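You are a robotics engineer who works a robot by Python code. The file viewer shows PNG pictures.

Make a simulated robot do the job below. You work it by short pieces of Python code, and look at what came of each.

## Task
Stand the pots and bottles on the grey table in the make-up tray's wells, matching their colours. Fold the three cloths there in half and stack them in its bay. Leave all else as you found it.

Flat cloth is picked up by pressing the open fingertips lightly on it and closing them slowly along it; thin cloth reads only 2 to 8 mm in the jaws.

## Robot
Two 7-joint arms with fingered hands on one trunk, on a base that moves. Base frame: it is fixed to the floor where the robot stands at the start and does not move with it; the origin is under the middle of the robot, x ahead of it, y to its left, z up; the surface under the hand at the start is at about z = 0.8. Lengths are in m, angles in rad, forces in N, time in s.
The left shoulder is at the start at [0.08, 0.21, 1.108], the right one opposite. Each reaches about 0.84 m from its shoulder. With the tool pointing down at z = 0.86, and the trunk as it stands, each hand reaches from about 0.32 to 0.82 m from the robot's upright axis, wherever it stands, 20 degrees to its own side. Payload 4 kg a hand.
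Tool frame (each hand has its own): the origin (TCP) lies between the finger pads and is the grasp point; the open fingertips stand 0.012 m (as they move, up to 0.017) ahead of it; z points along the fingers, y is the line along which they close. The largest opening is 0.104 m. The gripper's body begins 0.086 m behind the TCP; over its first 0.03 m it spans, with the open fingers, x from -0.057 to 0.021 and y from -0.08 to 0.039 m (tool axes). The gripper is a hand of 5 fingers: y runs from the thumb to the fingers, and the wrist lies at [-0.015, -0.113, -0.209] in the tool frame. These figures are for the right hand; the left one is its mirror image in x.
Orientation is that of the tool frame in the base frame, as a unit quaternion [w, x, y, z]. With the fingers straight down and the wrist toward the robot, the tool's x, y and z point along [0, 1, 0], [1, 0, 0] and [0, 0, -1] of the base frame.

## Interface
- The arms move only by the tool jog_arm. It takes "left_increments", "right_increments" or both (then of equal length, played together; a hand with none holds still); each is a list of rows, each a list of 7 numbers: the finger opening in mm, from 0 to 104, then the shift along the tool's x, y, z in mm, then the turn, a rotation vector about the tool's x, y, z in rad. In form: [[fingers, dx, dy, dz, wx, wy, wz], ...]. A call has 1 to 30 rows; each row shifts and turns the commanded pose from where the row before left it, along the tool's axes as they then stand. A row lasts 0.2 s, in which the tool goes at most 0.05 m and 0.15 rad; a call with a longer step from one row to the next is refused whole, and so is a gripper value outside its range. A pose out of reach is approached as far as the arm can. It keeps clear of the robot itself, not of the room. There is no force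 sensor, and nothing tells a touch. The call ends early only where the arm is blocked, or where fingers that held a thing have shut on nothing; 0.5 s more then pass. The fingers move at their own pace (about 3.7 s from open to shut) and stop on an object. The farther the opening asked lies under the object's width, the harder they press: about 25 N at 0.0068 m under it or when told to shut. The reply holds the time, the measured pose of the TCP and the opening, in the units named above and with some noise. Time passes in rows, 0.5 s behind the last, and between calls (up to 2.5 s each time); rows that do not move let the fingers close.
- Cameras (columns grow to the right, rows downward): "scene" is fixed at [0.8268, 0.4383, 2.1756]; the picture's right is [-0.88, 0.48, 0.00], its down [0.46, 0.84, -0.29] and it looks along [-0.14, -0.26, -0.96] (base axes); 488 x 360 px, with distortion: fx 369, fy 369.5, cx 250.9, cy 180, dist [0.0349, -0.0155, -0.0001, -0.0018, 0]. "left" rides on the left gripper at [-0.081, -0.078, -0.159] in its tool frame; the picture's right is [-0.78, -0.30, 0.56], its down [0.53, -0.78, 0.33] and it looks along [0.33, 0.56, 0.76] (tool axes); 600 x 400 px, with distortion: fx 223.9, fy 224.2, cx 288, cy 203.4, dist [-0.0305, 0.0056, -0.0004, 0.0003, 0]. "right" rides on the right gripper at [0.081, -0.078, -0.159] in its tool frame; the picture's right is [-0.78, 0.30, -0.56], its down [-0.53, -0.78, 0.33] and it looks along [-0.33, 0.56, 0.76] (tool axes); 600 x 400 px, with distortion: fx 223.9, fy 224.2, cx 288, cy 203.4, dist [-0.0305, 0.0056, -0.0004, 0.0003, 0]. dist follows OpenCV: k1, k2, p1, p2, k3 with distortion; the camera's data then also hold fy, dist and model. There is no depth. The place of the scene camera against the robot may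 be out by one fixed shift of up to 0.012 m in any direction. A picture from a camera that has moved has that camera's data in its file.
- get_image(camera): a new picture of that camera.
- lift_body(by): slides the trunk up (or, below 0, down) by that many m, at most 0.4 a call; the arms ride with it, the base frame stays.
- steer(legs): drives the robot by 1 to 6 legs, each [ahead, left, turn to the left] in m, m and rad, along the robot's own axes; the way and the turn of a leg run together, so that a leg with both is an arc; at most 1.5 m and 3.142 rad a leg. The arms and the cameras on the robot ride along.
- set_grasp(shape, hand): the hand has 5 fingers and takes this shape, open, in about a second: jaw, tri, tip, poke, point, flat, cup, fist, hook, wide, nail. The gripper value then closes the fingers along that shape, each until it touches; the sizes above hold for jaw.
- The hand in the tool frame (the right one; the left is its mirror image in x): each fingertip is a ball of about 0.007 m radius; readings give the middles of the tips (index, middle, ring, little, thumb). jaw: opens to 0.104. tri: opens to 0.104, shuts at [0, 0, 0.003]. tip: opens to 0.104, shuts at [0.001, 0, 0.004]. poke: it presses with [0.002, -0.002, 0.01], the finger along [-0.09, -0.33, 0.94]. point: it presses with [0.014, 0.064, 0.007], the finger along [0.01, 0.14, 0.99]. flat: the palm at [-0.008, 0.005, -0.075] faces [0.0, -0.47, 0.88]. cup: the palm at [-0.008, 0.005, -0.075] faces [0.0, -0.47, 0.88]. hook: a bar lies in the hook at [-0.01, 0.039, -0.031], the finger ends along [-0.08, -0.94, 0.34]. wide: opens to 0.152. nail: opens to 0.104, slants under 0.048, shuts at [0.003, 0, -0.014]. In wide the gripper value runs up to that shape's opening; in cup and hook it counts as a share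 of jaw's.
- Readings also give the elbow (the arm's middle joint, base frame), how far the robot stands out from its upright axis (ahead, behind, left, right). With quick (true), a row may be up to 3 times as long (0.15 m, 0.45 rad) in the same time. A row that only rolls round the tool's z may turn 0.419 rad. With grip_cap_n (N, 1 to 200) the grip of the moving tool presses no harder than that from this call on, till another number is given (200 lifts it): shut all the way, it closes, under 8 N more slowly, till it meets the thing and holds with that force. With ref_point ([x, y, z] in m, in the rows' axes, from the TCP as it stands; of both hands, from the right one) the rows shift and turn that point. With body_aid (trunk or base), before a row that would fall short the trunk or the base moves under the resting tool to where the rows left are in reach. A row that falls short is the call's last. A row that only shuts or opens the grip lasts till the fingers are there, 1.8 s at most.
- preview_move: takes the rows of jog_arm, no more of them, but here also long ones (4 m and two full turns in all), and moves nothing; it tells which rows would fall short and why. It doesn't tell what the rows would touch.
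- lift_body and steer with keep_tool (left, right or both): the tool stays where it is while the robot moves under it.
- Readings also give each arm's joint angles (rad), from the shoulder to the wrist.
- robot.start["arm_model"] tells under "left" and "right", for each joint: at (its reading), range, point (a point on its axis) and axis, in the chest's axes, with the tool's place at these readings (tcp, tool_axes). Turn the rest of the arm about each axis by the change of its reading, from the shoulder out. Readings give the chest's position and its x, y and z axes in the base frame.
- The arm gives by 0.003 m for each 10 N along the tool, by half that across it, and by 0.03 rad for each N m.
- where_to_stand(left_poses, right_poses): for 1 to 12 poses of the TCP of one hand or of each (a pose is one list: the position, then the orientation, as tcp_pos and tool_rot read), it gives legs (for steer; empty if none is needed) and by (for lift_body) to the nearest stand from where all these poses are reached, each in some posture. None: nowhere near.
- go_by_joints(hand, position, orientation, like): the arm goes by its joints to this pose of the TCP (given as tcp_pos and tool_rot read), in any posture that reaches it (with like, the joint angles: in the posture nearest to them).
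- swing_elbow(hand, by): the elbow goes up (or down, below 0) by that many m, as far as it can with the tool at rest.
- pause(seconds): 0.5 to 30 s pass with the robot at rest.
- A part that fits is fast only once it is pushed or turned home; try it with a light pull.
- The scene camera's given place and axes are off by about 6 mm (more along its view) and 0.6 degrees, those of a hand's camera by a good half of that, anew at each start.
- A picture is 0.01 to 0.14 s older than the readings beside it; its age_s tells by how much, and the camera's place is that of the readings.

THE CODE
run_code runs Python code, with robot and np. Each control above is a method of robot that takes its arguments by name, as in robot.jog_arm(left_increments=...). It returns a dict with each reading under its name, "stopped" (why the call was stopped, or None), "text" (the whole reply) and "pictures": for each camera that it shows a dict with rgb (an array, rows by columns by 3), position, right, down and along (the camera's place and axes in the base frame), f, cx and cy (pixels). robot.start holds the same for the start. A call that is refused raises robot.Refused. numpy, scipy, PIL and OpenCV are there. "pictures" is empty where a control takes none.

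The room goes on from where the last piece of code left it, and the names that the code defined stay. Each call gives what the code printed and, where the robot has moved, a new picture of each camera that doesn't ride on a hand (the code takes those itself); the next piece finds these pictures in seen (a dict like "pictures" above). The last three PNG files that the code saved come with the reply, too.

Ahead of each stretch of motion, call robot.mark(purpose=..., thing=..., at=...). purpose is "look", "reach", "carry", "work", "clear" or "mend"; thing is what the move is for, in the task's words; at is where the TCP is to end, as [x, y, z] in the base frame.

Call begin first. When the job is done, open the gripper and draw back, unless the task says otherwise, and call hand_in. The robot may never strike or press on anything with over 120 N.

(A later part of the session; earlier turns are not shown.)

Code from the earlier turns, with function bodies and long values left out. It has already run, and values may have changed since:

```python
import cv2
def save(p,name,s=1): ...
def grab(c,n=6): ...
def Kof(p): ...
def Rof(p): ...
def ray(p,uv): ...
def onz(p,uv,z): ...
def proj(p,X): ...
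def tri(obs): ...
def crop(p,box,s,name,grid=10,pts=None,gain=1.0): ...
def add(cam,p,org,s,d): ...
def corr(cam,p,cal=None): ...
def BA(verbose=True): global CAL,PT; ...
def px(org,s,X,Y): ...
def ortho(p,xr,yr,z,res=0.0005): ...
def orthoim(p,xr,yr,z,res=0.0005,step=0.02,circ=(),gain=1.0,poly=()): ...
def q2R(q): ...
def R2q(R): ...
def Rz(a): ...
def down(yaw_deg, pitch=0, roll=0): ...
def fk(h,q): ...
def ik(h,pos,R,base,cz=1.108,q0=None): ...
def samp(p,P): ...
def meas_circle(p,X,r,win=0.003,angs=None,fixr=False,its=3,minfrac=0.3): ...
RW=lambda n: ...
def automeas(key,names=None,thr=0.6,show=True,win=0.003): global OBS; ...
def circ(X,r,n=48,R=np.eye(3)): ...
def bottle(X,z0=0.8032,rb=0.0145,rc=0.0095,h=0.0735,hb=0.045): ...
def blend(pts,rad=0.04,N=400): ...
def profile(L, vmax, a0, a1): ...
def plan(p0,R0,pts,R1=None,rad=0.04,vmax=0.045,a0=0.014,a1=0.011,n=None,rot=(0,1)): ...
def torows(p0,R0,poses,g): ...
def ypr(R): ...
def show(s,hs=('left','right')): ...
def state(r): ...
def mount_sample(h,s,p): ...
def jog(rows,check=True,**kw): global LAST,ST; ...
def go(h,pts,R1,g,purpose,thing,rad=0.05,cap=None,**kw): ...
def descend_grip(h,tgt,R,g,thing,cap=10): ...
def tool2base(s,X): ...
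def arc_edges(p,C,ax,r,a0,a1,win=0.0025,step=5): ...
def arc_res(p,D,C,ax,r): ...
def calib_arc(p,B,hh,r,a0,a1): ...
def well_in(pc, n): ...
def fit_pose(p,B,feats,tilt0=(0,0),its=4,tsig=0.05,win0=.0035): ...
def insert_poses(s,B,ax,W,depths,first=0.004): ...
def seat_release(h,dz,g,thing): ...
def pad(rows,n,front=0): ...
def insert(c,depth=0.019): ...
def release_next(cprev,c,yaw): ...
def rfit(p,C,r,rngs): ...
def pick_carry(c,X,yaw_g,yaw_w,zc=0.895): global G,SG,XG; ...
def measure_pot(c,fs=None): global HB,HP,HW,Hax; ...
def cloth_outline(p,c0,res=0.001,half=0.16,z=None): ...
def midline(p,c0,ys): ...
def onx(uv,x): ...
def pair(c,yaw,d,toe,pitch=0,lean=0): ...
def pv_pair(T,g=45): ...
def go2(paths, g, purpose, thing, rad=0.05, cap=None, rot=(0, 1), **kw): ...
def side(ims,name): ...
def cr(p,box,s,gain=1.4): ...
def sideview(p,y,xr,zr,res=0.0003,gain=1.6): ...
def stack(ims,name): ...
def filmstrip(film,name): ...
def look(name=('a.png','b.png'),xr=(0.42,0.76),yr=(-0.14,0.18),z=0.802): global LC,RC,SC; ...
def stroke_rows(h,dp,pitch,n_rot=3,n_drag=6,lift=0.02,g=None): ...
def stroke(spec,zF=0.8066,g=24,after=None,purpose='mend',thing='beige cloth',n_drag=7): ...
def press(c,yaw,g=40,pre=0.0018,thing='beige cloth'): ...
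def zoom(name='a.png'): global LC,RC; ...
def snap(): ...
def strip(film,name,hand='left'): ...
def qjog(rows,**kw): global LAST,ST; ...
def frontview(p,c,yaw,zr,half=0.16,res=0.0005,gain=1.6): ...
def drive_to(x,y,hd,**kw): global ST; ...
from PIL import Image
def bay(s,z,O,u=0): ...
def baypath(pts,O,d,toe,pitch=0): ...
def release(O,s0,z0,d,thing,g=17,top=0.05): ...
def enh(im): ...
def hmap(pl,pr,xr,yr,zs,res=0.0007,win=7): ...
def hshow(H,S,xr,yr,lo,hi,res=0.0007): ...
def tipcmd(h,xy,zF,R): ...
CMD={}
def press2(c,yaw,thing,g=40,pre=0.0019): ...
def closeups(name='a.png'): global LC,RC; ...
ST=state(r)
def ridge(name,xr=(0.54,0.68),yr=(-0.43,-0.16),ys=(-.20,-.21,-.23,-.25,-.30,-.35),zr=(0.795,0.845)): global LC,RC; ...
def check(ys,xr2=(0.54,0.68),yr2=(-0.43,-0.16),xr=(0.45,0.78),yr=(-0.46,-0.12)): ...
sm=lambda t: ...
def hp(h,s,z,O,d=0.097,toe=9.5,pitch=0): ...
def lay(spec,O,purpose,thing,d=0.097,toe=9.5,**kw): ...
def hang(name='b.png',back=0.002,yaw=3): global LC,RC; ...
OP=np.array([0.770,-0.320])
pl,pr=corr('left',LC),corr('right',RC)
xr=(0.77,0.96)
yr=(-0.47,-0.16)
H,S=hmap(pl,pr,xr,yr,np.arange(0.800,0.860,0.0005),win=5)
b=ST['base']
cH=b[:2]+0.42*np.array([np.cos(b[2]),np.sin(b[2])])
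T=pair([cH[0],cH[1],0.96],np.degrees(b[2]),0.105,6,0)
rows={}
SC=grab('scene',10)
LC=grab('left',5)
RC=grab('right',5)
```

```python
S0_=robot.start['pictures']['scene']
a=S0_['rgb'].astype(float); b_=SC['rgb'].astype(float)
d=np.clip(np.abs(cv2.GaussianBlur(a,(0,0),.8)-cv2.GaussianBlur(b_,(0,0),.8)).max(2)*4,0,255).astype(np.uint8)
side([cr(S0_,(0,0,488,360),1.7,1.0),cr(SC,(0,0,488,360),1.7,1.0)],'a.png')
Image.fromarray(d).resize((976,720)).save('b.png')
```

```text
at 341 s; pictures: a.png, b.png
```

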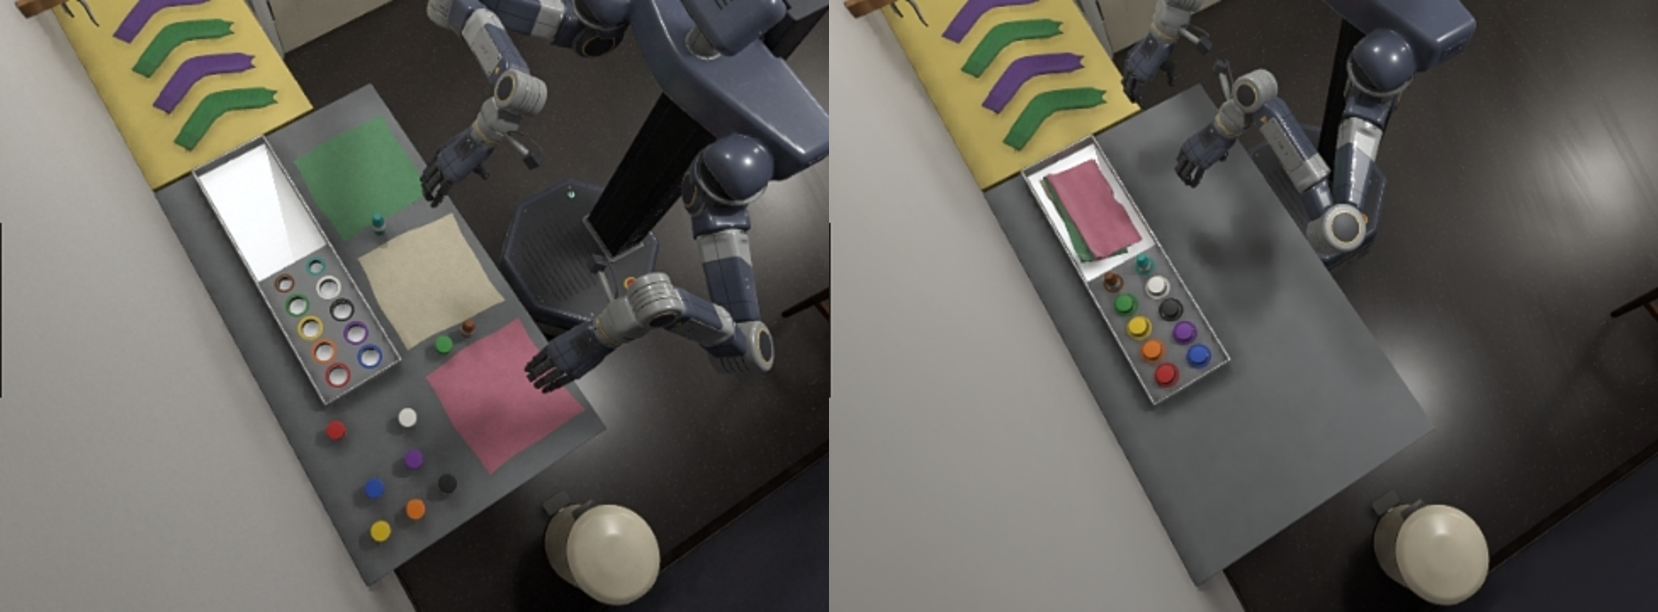

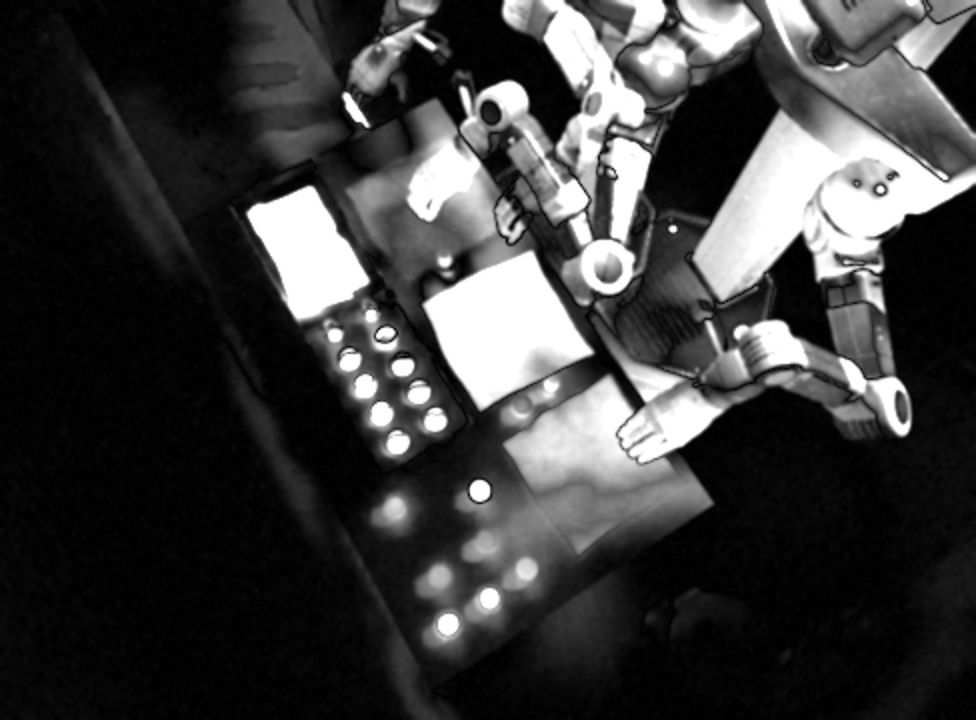

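Request:
hand_in()

```text
Handed in.
```

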